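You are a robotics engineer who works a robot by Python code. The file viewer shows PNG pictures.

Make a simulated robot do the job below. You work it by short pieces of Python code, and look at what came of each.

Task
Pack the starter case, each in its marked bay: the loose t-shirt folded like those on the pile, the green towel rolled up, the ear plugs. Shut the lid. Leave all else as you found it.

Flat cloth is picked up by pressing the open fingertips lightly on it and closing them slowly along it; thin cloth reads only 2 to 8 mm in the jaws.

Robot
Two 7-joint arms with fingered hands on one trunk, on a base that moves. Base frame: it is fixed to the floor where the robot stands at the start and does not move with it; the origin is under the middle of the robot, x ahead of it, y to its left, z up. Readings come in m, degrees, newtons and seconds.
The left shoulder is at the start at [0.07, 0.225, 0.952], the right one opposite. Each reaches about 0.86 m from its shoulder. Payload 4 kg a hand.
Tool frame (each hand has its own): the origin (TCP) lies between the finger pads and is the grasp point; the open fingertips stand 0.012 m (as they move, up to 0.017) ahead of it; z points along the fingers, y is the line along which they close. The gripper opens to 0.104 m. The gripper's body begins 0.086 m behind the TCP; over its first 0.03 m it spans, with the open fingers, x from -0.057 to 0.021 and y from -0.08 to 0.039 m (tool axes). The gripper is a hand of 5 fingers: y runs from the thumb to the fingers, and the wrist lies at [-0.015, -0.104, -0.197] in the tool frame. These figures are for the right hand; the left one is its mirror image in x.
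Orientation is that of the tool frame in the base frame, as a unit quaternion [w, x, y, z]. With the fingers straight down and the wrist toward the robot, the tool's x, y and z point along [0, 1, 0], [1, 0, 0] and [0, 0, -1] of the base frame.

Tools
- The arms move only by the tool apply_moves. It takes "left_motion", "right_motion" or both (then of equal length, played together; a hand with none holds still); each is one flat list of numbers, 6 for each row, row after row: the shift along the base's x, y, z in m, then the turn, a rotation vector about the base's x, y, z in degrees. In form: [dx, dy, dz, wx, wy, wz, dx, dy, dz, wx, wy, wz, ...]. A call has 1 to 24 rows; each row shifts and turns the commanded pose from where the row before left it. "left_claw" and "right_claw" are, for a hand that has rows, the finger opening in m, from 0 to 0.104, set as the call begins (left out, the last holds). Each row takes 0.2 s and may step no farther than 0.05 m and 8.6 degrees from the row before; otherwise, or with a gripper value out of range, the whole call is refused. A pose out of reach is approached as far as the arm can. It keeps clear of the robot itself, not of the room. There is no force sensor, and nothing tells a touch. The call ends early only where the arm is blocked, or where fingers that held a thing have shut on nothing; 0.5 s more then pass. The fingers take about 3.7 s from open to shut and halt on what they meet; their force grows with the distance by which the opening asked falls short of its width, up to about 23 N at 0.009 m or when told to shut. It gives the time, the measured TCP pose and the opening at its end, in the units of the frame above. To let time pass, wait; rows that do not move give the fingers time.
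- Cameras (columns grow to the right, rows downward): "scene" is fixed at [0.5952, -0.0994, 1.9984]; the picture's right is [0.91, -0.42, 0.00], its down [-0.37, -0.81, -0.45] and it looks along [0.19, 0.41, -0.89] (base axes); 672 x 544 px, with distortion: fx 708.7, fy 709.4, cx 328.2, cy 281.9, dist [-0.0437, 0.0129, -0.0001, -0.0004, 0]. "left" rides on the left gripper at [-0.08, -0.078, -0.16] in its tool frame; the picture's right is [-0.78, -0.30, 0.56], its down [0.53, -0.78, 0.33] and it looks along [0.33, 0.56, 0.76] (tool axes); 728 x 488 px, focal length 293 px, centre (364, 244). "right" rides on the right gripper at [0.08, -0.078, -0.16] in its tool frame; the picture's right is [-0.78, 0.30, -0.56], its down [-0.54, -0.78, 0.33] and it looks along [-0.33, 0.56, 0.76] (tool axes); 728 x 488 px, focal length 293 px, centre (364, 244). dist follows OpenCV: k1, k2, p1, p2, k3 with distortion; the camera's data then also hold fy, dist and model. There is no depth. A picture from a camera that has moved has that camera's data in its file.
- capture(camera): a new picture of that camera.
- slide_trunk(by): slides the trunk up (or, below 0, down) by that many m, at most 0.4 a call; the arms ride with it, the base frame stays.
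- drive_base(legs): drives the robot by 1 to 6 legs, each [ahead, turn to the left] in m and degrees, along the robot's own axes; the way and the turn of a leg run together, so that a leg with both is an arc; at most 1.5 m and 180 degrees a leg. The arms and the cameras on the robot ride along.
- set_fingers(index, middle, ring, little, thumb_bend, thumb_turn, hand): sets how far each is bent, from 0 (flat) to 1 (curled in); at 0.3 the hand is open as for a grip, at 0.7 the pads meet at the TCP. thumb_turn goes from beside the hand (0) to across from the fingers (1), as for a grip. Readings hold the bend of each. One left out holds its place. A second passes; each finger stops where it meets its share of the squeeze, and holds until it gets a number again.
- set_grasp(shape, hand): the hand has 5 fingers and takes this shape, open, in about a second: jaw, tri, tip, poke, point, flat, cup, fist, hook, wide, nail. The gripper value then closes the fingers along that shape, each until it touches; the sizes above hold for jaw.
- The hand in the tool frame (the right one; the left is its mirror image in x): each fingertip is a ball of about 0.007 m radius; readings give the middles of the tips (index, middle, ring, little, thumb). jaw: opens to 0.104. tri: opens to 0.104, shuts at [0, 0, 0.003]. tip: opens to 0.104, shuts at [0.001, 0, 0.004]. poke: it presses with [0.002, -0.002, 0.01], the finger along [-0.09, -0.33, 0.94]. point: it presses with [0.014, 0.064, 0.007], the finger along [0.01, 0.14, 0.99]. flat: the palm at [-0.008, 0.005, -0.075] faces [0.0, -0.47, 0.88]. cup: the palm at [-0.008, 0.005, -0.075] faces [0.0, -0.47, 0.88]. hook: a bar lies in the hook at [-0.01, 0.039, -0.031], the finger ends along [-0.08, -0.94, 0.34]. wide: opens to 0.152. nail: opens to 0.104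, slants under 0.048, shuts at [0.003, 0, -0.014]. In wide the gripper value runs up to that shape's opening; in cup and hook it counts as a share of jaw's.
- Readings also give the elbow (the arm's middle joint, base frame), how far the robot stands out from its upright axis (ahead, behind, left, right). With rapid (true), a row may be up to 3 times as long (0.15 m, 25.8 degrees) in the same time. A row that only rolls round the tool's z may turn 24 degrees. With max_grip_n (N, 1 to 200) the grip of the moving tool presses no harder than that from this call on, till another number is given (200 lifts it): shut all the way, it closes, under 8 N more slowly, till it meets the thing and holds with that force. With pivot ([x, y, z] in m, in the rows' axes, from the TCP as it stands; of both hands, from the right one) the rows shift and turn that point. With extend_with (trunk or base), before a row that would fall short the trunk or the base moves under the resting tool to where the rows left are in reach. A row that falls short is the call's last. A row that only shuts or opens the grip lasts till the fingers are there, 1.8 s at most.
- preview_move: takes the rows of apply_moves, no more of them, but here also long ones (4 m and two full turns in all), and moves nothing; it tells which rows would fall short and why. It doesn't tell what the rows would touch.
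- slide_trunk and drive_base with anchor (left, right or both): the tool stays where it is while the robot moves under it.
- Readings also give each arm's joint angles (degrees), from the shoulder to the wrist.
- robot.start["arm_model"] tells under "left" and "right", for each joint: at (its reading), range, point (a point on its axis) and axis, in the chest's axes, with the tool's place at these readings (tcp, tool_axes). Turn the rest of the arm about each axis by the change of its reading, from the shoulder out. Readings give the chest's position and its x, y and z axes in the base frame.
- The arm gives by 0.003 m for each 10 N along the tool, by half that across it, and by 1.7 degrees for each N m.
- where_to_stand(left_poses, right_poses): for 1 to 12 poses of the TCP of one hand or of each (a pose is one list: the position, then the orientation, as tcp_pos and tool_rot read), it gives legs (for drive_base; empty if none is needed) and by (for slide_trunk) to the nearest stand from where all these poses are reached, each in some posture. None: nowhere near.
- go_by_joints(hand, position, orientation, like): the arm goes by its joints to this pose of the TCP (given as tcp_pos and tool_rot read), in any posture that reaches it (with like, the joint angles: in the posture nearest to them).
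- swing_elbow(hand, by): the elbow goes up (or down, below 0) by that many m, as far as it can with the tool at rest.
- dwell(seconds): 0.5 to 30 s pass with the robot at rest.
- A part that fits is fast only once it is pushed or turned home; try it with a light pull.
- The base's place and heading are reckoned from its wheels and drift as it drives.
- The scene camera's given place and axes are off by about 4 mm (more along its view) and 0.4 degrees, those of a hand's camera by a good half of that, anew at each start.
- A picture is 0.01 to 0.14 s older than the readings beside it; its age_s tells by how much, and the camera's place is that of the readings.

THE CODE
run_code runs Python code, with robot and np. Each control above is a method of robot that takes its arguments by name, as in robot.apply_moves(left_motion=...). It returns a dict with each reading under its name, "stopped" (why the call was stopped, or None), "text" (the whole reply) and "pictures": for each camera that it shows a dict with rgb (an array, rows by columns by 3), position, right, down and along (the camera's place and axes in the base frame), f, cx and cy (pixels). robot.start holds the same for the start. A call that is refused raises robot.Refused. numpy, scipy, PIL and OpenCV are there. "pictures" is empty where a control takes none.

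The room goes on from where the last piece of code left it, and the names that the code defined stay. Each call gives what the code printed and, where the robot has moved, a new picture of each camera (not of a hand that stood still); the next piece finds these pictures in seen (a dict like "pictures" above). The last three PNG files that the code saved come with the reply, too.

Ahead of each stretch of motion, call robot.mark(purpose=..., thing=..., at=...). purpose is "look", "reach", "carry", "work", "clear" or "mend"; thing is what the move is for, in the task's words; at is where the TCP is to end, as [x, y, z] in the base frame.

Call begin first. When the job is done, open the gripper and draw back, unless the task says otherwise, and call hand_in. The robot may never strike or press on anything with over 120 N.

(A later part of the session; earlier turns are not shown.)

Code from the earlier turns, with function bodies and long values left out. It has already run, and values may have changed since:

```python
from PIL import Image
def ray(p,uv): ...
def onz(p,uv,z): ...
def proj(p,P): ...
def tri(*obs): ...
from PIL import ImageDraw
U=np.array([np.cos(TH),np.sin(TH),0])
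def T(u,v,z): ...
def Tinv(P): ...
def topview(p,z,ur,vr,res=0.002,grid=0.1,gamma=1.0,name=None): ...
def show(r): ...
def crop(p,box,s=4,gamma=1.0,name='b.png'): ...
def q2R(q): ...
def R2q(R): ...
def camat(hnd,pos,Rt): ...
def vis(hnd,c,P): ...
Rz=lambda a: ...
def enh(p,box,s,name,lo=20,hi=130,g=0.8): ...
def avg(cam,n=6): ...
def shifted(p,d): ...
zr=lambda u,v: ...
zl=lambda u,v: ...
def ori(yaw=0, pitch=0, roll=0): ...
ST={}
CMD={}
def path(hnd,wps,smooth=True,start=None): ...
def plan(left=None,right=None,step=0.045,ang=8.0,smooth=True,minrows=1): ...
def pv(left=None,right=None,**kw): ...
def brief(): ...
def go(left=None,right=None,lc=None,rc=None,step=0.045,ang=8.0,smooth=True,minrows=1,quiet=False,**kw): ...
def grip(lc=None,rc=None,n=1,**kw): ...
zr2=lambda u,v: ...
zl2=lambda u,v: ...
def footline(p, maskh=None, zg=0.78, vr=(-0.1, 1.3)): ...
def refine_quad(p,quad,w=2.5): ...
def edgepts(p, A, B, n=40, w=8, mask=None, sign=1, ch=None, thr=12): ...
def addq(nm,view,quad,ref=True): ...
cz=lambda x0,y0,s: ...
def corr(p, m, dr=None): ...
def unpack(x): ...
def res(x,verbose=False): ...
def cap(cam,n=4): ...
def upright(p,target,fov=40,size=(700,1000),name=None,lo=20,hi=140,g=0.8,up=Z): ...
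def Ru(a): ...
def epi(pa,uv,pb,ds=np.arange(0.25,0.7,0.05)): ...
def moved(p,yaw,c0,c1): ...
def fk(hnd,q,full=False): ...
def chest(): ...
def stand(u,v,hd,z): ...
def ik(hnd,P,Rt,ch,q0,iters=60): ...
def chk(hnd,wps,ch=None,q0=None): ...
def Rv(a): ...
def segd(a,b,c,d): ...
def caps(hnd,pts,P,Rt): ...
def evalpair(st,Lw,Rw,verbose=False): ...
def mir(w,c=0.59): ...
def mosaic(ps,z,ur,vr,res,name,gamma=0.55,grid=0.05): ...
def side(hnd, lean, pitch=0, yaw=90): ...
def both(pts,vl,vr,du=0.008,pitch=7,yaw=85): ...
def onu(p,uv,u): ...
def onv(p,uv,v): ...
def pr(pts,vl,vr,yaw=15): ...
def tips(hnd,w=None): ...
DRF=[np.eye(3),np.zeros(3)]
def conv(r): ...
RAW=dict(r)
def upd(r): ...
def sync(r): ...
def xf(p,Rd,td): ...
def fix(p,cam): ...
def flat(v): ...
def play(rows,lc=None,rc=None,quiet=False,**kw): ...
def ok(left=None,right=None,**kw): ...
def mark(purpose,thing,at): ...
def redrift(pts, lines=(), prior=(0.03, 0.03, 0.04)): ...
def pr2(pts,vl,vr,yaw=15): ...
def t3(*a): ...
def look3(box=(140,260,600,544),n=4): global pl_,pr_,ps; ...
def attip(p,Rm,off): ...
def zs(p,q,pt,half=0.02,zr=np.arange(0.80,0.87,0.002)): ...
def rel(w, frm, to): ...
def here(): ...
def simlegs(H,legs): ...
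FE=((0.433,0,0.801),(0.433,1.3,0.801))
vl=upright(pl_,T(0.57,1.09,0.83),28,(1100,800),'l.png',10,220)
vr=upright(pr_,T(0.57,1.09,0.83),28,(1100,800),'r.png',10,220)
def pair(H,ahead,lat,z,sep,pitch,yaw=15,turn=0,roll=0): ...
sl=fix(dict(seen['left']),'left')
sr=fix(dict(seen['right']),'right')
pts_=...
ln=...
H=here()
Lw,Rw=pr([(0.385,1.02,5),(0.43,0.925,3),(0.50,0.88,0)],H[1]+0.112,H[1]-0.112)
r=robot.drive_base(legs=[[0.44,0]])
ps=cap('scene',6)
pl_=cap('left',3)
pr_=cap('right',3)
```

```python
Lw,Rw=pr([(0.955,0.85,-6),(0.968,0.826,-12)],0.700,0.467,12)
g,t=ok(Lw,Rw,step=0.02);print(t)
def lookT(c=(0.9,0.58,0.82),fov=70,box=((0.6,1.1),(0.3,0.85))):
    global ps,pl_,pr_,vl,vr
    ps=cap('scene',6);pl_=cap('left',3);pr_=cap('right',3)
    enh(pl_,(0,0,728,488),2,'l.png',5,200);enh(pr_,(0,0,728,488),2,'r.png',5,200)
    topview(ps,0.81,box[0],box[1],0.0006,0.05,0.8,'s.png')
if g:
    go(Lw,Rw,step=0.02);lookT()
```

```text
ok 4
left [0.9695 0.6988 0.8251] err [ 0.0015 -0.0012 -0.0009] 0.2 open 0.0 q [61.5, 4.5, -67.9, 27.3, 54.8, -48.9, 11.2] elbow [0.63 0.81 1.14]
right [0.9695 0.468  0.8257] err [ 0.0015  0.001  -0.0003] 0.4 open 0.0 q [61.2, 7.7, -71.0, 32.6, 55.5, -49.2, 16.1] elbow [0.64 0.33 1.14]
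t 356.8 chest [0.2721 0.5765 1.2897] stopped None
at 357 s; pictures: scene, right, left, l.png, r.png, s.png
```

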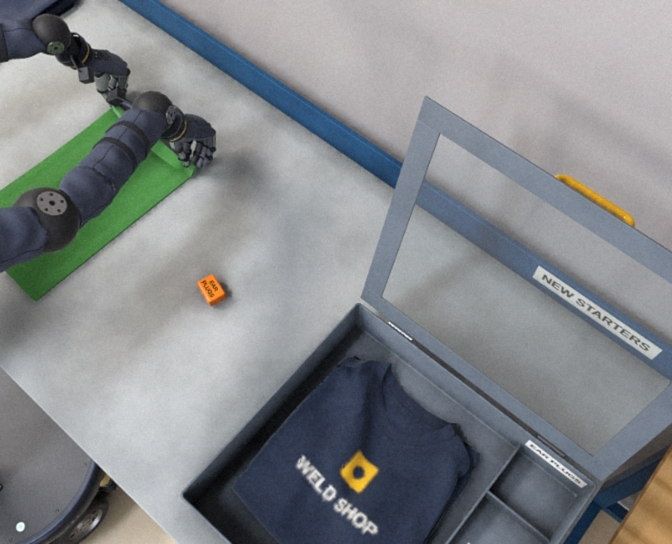

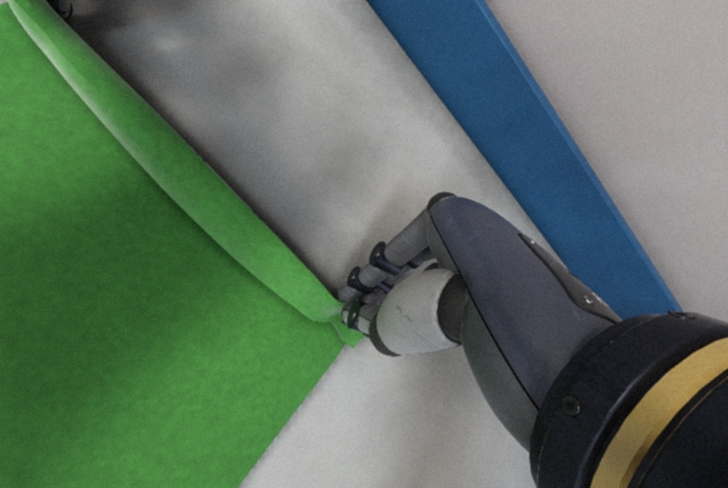

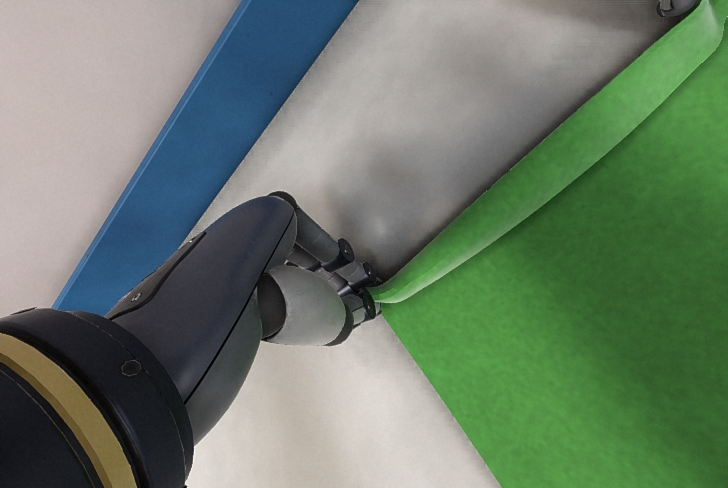

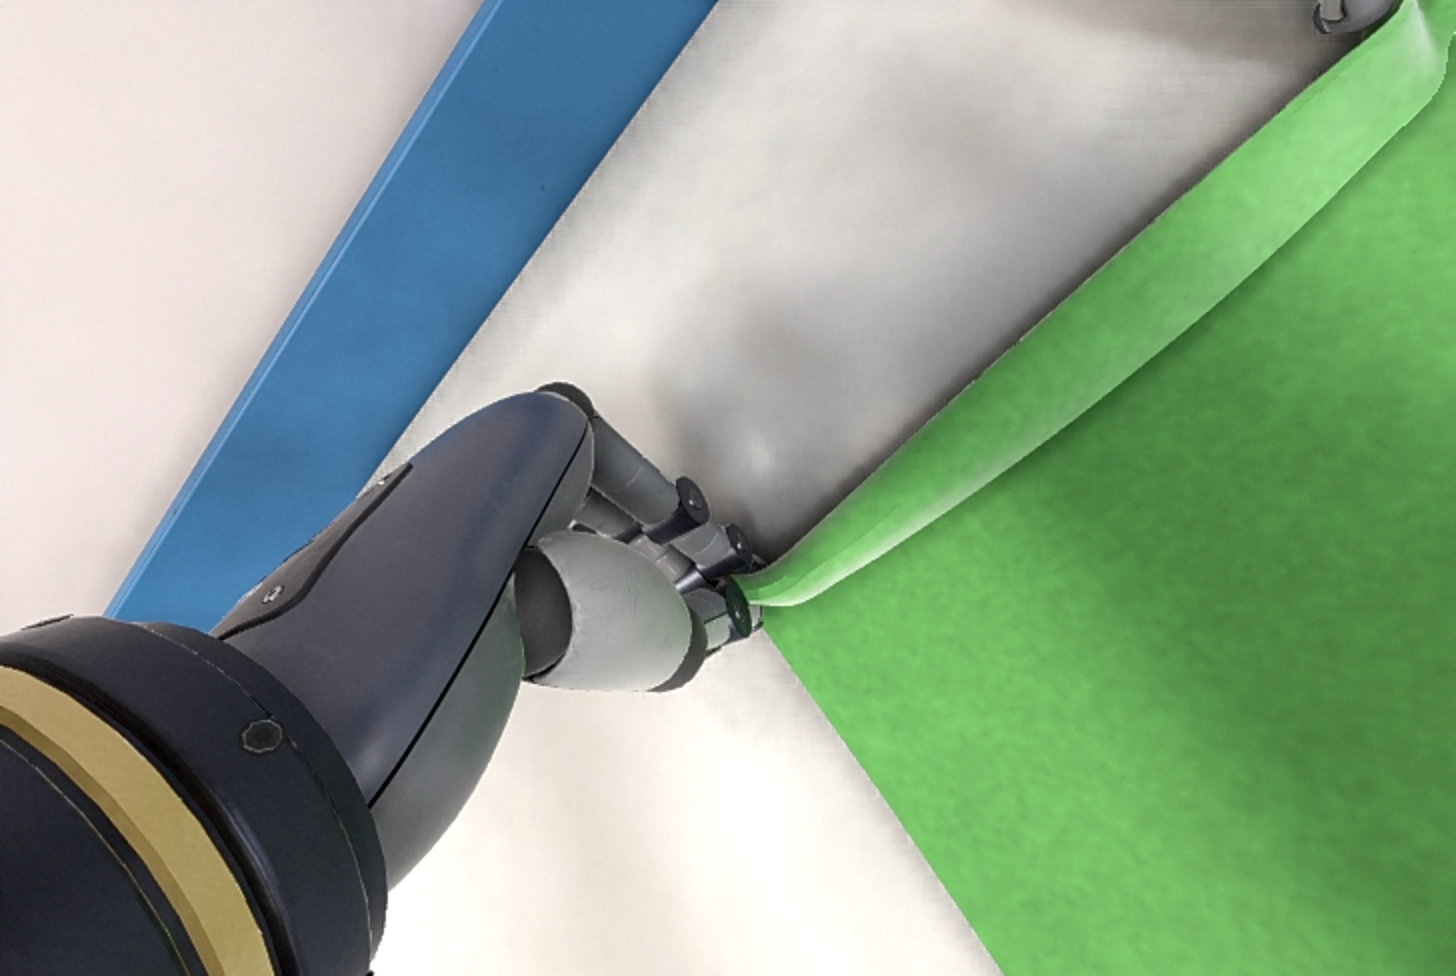

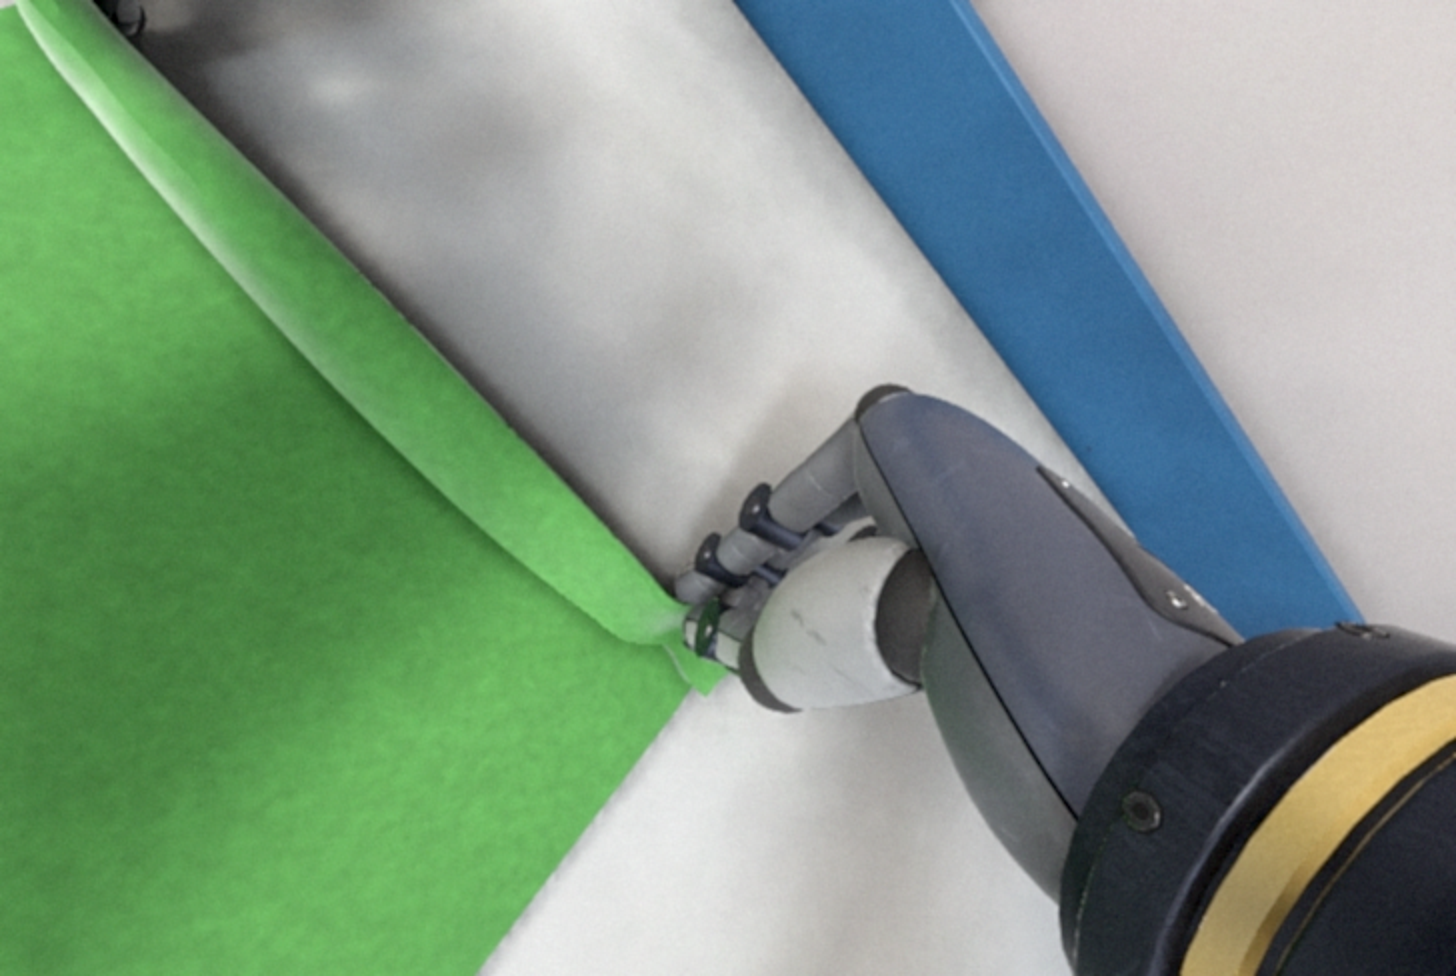

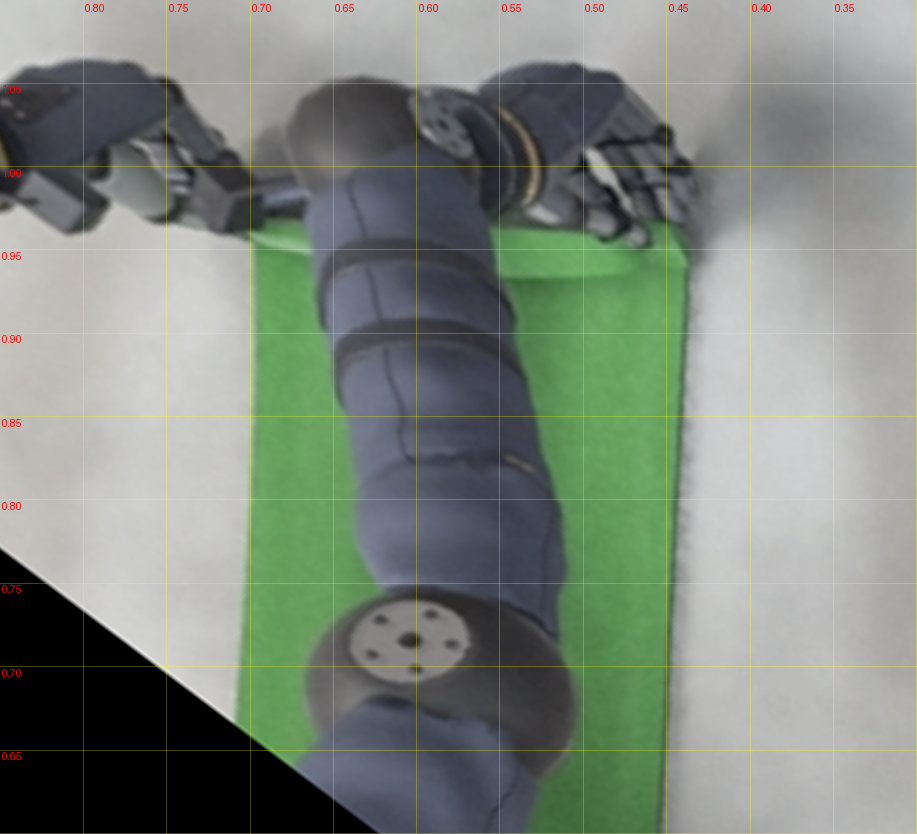

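```python
mark('work','green towel',(0.885,0.583,0.826))
Lw,Rw=pr([(0.964,0.846,0),(0.94,0.860,16),(0.91,0.852,32),(0.893,0.838,41),(0.884,0.827,45)],0.699,0.467,12)
g,t=ok(Lw,Rw,step=0.012,ang=6);print(t)
print(evalpair(here(),Lw,Rw,True))
if g:
    go(Lw,Rw,step=0.012,ang=6);lookT()
```

```text
ok 11
[ 59.  19. -78.  56.  44. -42.  36.] [ 59.  20. -78.  57.  42. -44.  38.] 0.0 0.0 0.046 [0.61 0.9  1.13] [0.62 0.26 1.13]
[ 50.  29. -74.  76.  12. -38.  59.] [ 49.  29. -73.  77.  11. -40.  61.] 0.0 0.0 0.063 [0.57 0.95 1.1 ] [0.58 0.21 1.1 ]
[ 31.  30. -60.  83. -27. -32.  78.] [ 31.  30. -62.  84. -28. -34.  81.] 0.0 0.0 0.076 [0.5  0.95 1.04] [0.51 0.2  1.04]
[ 18.  24. -48.  80. -58. -24.  94.] [ 20.  26. -51.  81. -58. -28.  97.] 0.0 0.0 0.081 [0.45 0.93 1.  ] [0.46 0.22 1.01]
[ 14.  21. -42.  78. -80. -21. 110.] [ 15.  23. -47.  78. -76. -26. 110.] 0.0 0.0 0.083 [0.43 0.91 0.99] [0.44 0.24 1.  ]
(np.float64(0.0), np.float64(0.046), np.float64(0.585))
left [0.8842 0.6995 0.8277] err [0.0002 0.0005 0.0007] 0.3 open 0.0 q [9.7, 16.0, -32.4, 77.6, -84.9, -14.4, 106.5] elbow [0.41 0.88 0.98]
right [0.8831 0.4677 0.8282] err [-0.0009  0.0007  0.0012] 0.2 open 0.0 q [14.1, 22.5, -44.8, 78.8, -77.1, -25.2, 108.9] elbow [0.44 0.24 0.99]
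t 360.5 chest [0.2713 0.5766 1.2895] stopped None
at 361 s; pictures: scene, right, left, l.png, r.png, s.png
```

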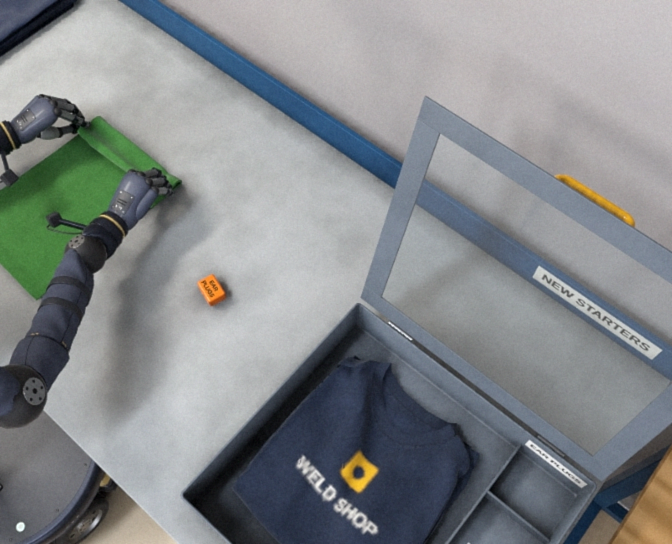

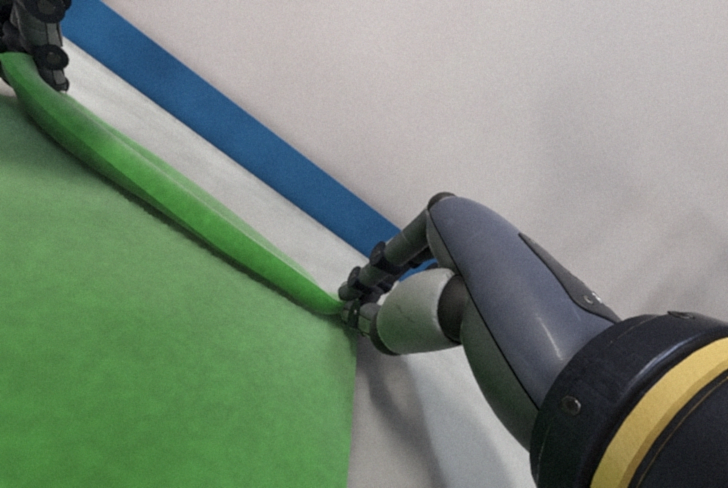

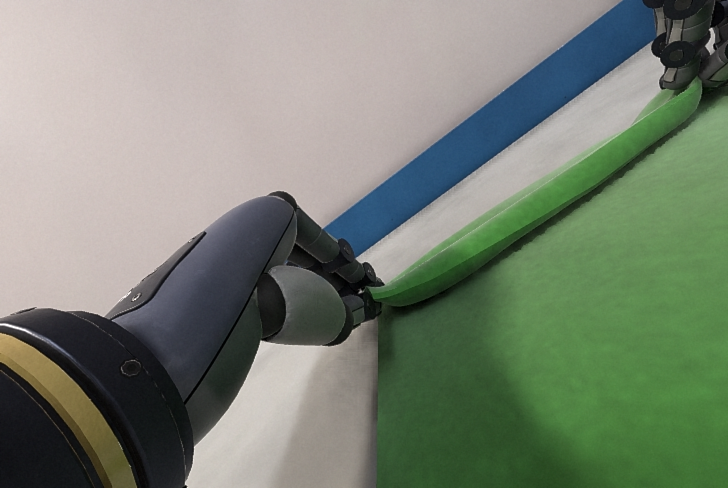

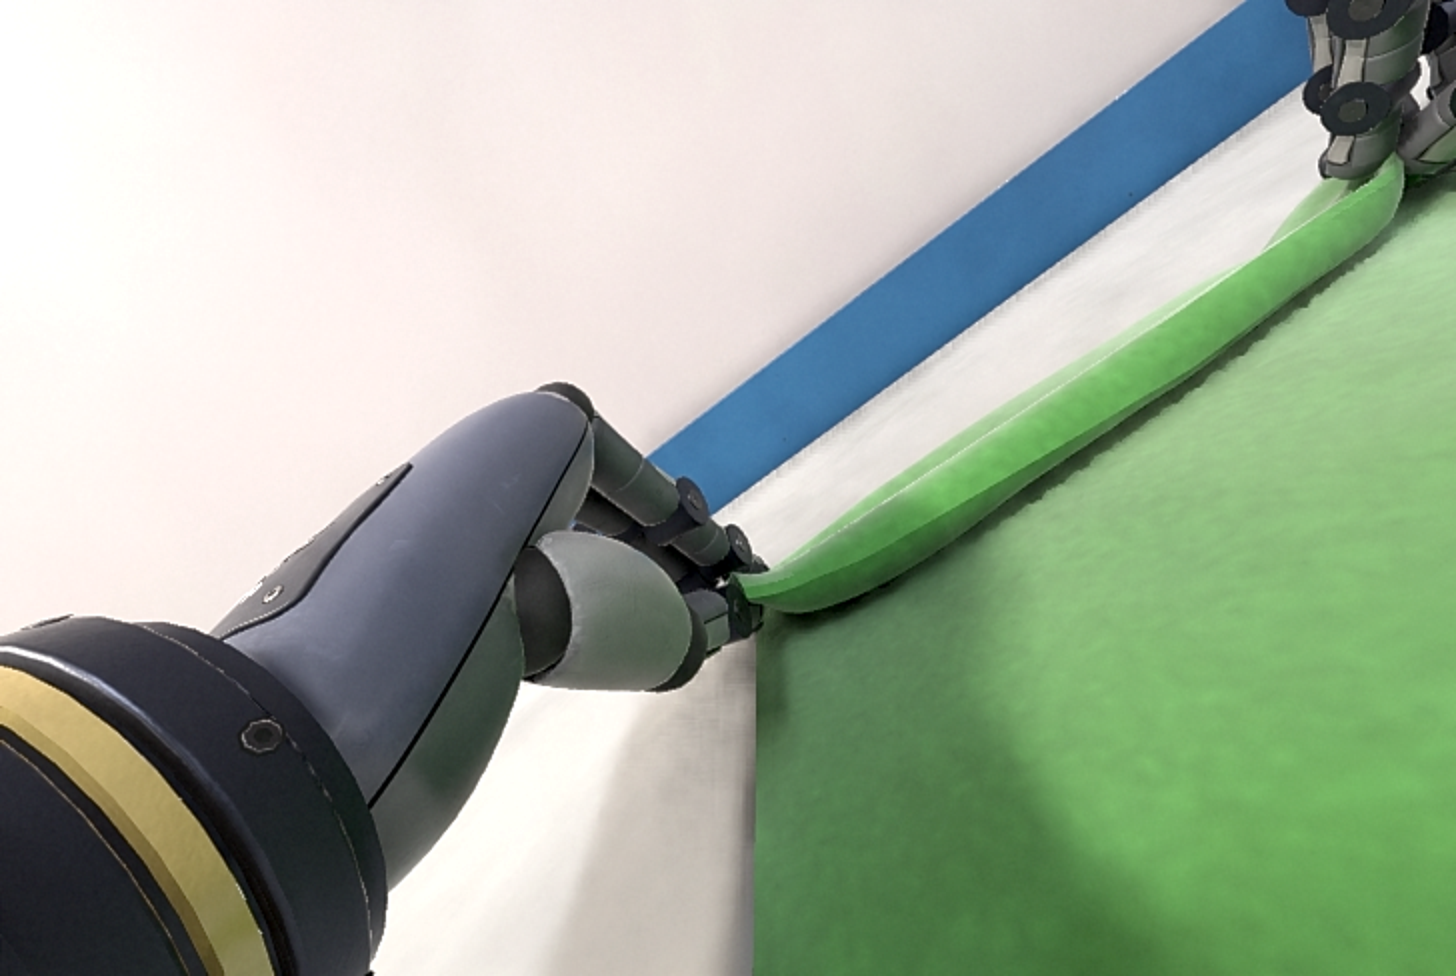

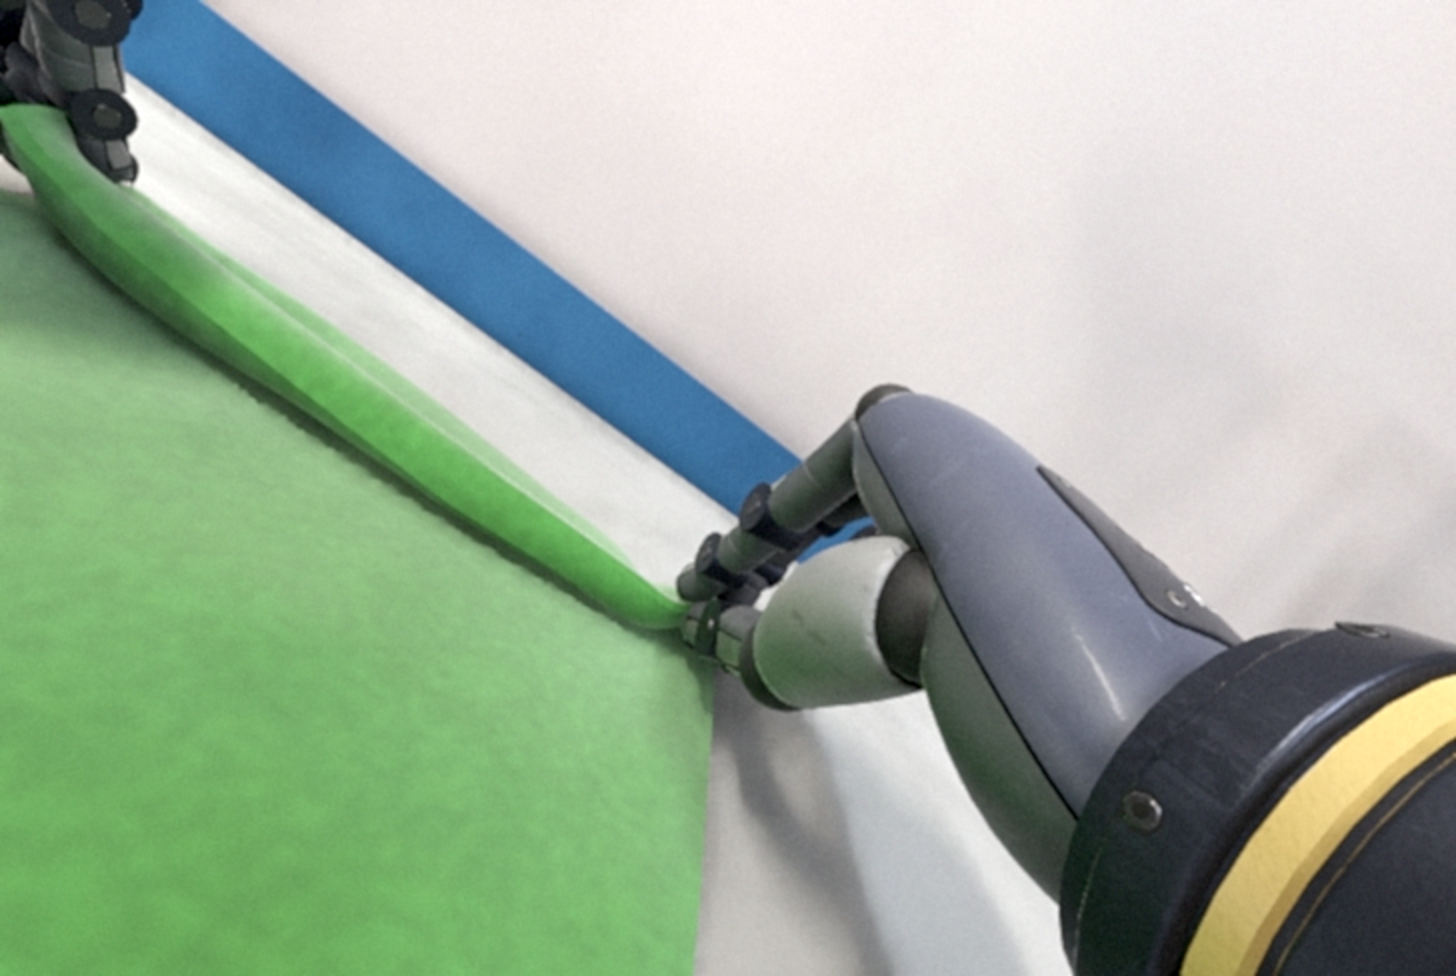

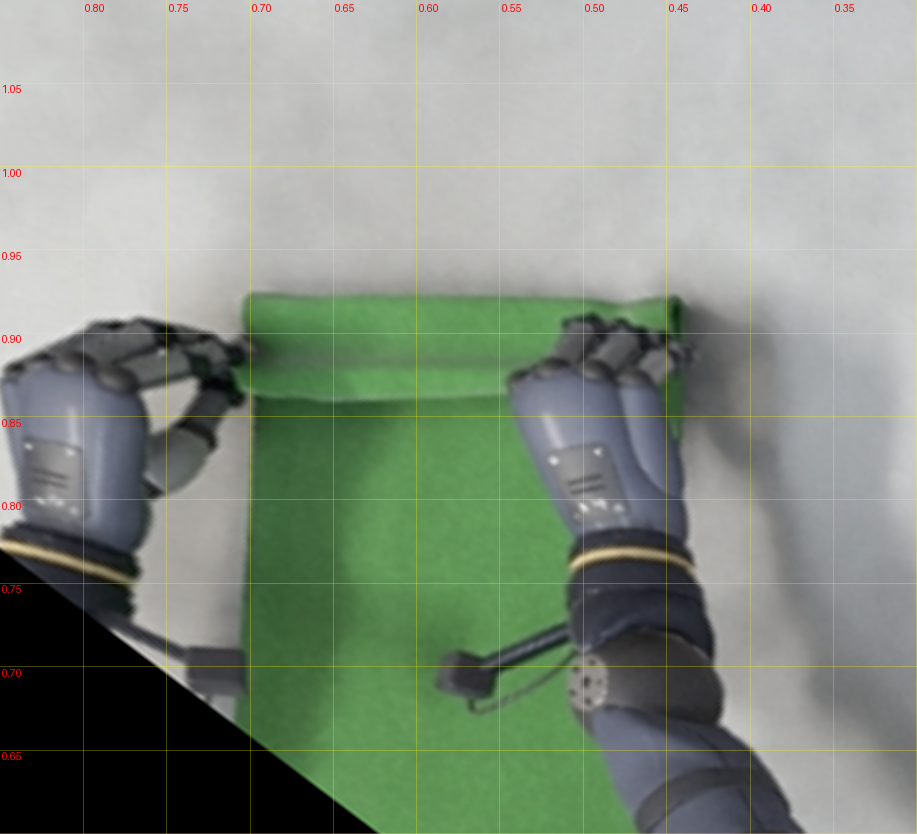

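```python
pl_=cap('left',8);pr_=cap('right',8);ps=cap('scene',12)
vl=upright(pl_,T(0.87,0.59,0.82),30,(1500,560),None,20,190);vr=upright(pr_,T(0.87,0.58,0.82),30,(1500,560),None,20,190)
Image.fromarray(np.vstack([vl['rgb'],vr['rgb']])).save('l.png')
upright(ps,T(0.88,0.57,0.82),9,(1400,900),'s.png',20,190,up=U);
```

```text
at 361 s; pictures: l.png, s.png
```

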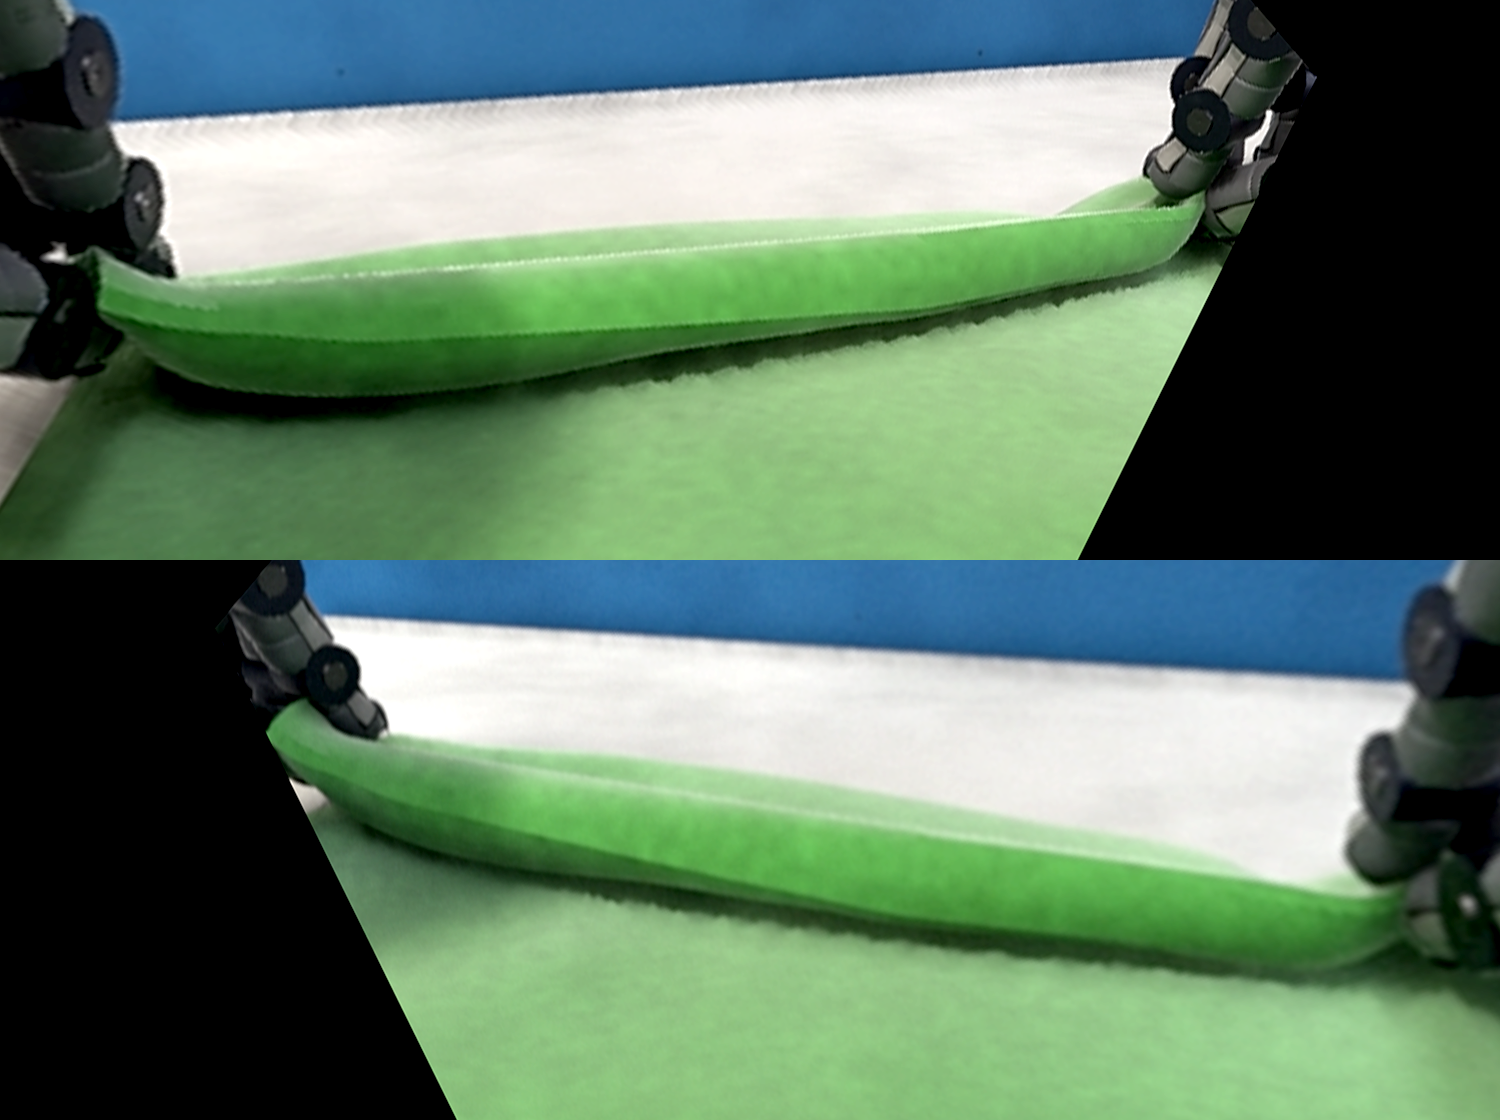

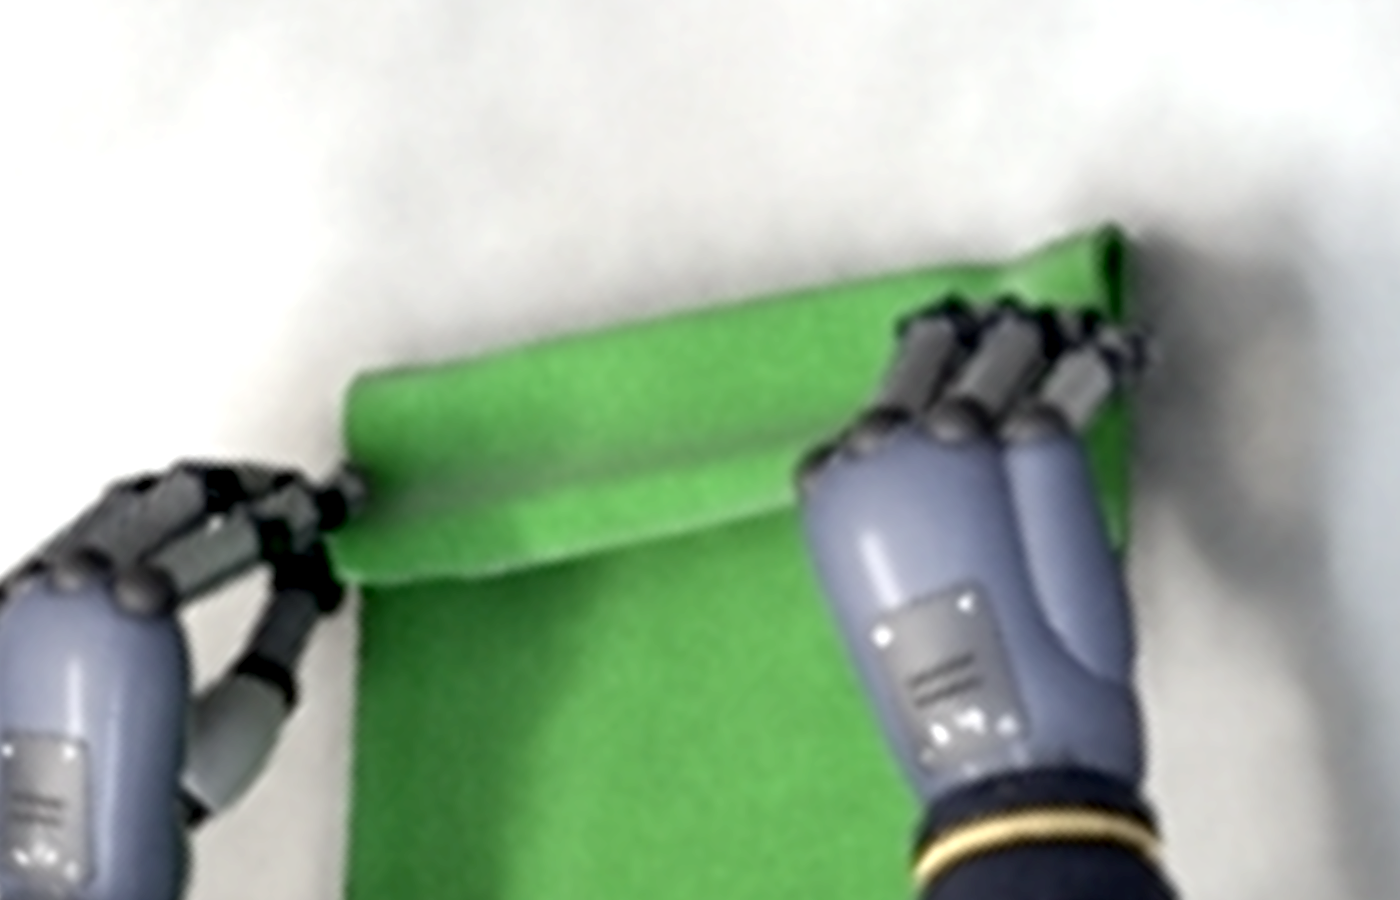

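```python
def green_edges(p,ur,vr,z=0.805,res=0.001):
    im=np.array(topview(p,z,ur,vr,res,0)).astype(float);g=(im[...,1]-(im[...,0]+im[...,2])/2)/(im.sum(2)/3+10);return g,im
g,im=green_edges(ps,(0.5,0.95),(0.40,0.76))
for u in (0.85,0.82,0.8,0.75,0.7,0.6,0.56):
    row=g[int((0.95-u)/0.001)];ii=np.where(row>0.2)[0]
    if len(ii): print(u,round(0.76-ii[0]*0.001,3),round(0.76-ii[-1]*0.001,3))
for nm,p in(('l',pl_),('r',pr_)):
    g2,im2=green_edges(p,(0.5,0.95),(0.40,0.76))
    for u in (0.85,0.82,0.8):
        row=g2[int((0.95-u)/0.001)];ii=np.where(row>0.2)[0]
        if len(ii): print(nm,u,round(0.76-ii[0]*0.001,3),round(0.76-ii[-1]*0.001,3))
for px in [(720,515),(900,372),(1100,215),(1290,70)]: print('L',Tinv(onz(pl_,np.array(px)/2,0.801)).round(3))
for px in [(140,78),(400,272),(600,420),(735,520)]: print('R',Tinv(onz(pr_,np.array(px)/2,0.801)).round(3))
# the hands as the scene camera sees them
im=topview(ps,0.83,(0.78,0.98),(0.4,0.8),0.0003,0.05,0.6);d=ImageDraw.Draw(im)
for h in('left','right'):
    for tpt in tips(h):
        X=Tinv(onz(ps,proj(ps,T(*tpt)[None])[0],0.83));x,y=(0.8-X[1])/0.0003,(0.98-X[0])/0.0003;d.ellipse([x-23,y-23,x+23,y+23],outline=(255,0,0))
im.save('s.png')
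```

```text
0.85 0.701 0.445
0.82 0.703 0.532
0.8 0.704 0.523
0.75 0.707 0.511
0.7 0.708 0.51
0.6 0.629 0.471
0.56 0.537 0.461
l 0.85 0.708 0.502
l 0.82 0.71 0.541
l 0.8 0.711 0.564
r 0.85 0.66 0.453
r 0.82 0.621 0.454
r 0.8 0.598 0.455
L [1.162 0.736 0.801]
L [1.203 0.548 0.801]
L [1.244 0.329 0.801]
L [1.265 0.132 0.801]
R [1.181 0.963 0.801]
R [1.173 0.745 0.801]
R [1.171 0.562 0.801]
R [1.169 0.427 0.801]
at 361 s; pictures: s.png
```

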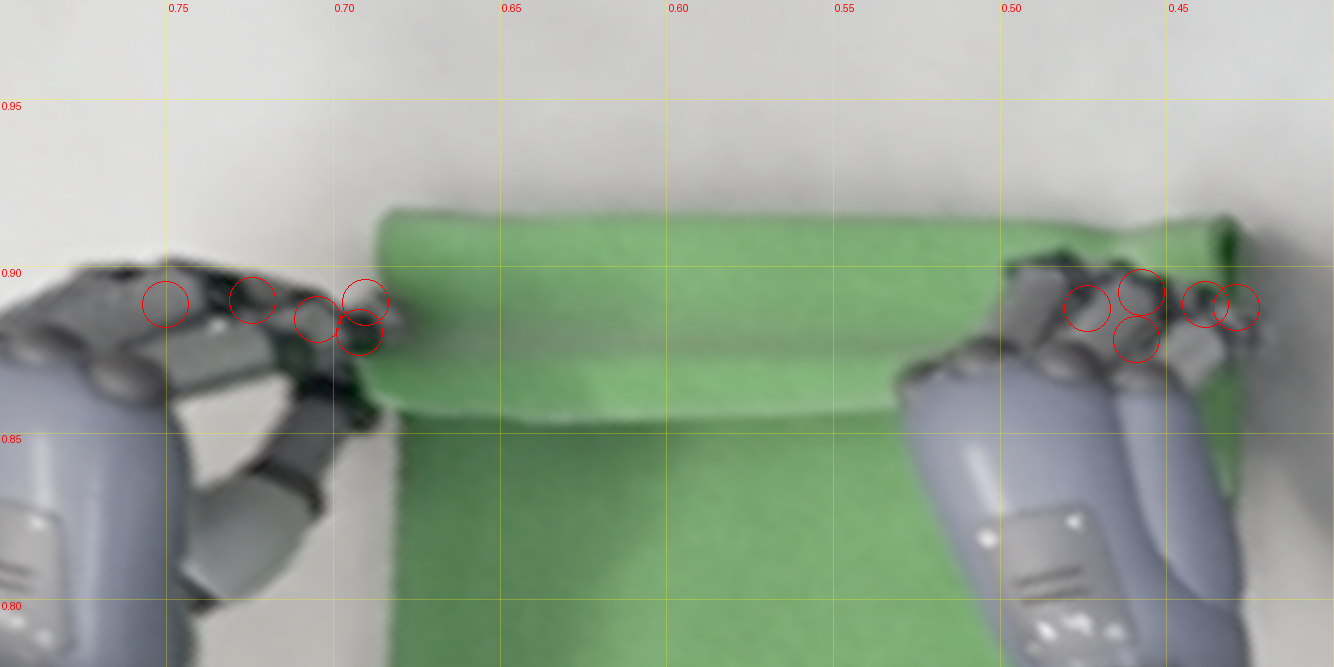

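```python
def shiftdrift(du,dv):
    t=T(du,dv,0)
    for h in CMD: CMD[h]=(CMD[h][0]+t,CMD[h][1])
    DRF[1]=DRF[1]+t;ST.update(conv(RAW))
shiftdrift(-0.005,-0.006);print(tips('left'),tips('right'))
def thoff(o): return [0,-(o/2+0.0075),0.003]
def both_tip(u,z,vl,vr,pitch,yaw,off,roll=0):
    return attip((u,vl,z),ori(-yaw,pitch,roll),off),attip((u,vr,z),ori(yaw,pitch,-roll),off)
tl=tips('left')[4];tr=tips('right')[4]
mark('work','green towel',(0.87,0.575,0.84))
W=[both_tip(0.872,0.820,0.695,0.460,45,12,thoff(0.022))]
go([w[0] for w in W],[w[1] for w in W],lc=0.022,rc=0.022,minrows=3,quiet=True)
W=[both_tip(0.852,0.819,0.696,0.460,44,12,thoff(0.04)),both_tip(0.838,0.820,0.69,0.464,38,14,thoff(0.06)),both_tip(0.834,0.826,0.665,0.487,20,18,thoff(0.08),-4)]
Lw=[w[0] for w in W];Rw=[w[1] for w in W]
print(evalpair(here(),Lw,Rw));g,t=ok(Lw,Rw,step=0.012,ang=5);print(t)
if g:
    go(Lw,Rw,lc=0.08,rc=0.08,step=0.012,ang=5,minrows=7);lookT();print(tips('left'),tips('right'))
```

```text
[[0.885 0.686 0.828]
 [0.881 0.704 0.824]
 [0.886 0.721 0.827]
 [0.881 0.737 0.838]
 [0.878 0.693 0.822]] [[0.883 0.469 0.828]
 [0.888 0.453 0.828]
 [0.884 0.433 0.829]
 [0.88  0.418 0.838]
 [0.876 0.459 0.821]]
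(np.float64(0.0), np.float64(0.039), np.float64(0.506))
ok 7
left [0.8761 0.6521 0.8448] err [ 0.0006  0.0004 -0.0003] 0.4 open 0.0823 q [37.1, 29.7, -65.5, 85.3, 3.8, -34.2, 56.8] elbow [0.52 0.95 1.06]
right [0.8759 0.5013 0.8454] err [0.0003 0.001  0.0003] 0.2 open 0.0787 q [38.4, 31.1, -68.3, 86.6, 1.0, -35.5, 62.8] elbow [0.53 0.2  1.06]
t 364.4 chest [0.2667 0.5706 1.2895] stopped None
[[0.918 0.632 0.857]
 [0.923 0.648 0.856]
 [0.927 0.664 0.859]
 [0.928 0.682 0.872]
 [0.834 0.665 0.826]] [[0.917 0.521 0.858]
 [0.923 0.506 0.857]
 [0.927 0.489 0.86 ]
 [0.929 0.472 0.872]
 [0.834 0.488 0.827]]
at 364 s; pictures: scene, right, left, l.png, r.png, s.png
```

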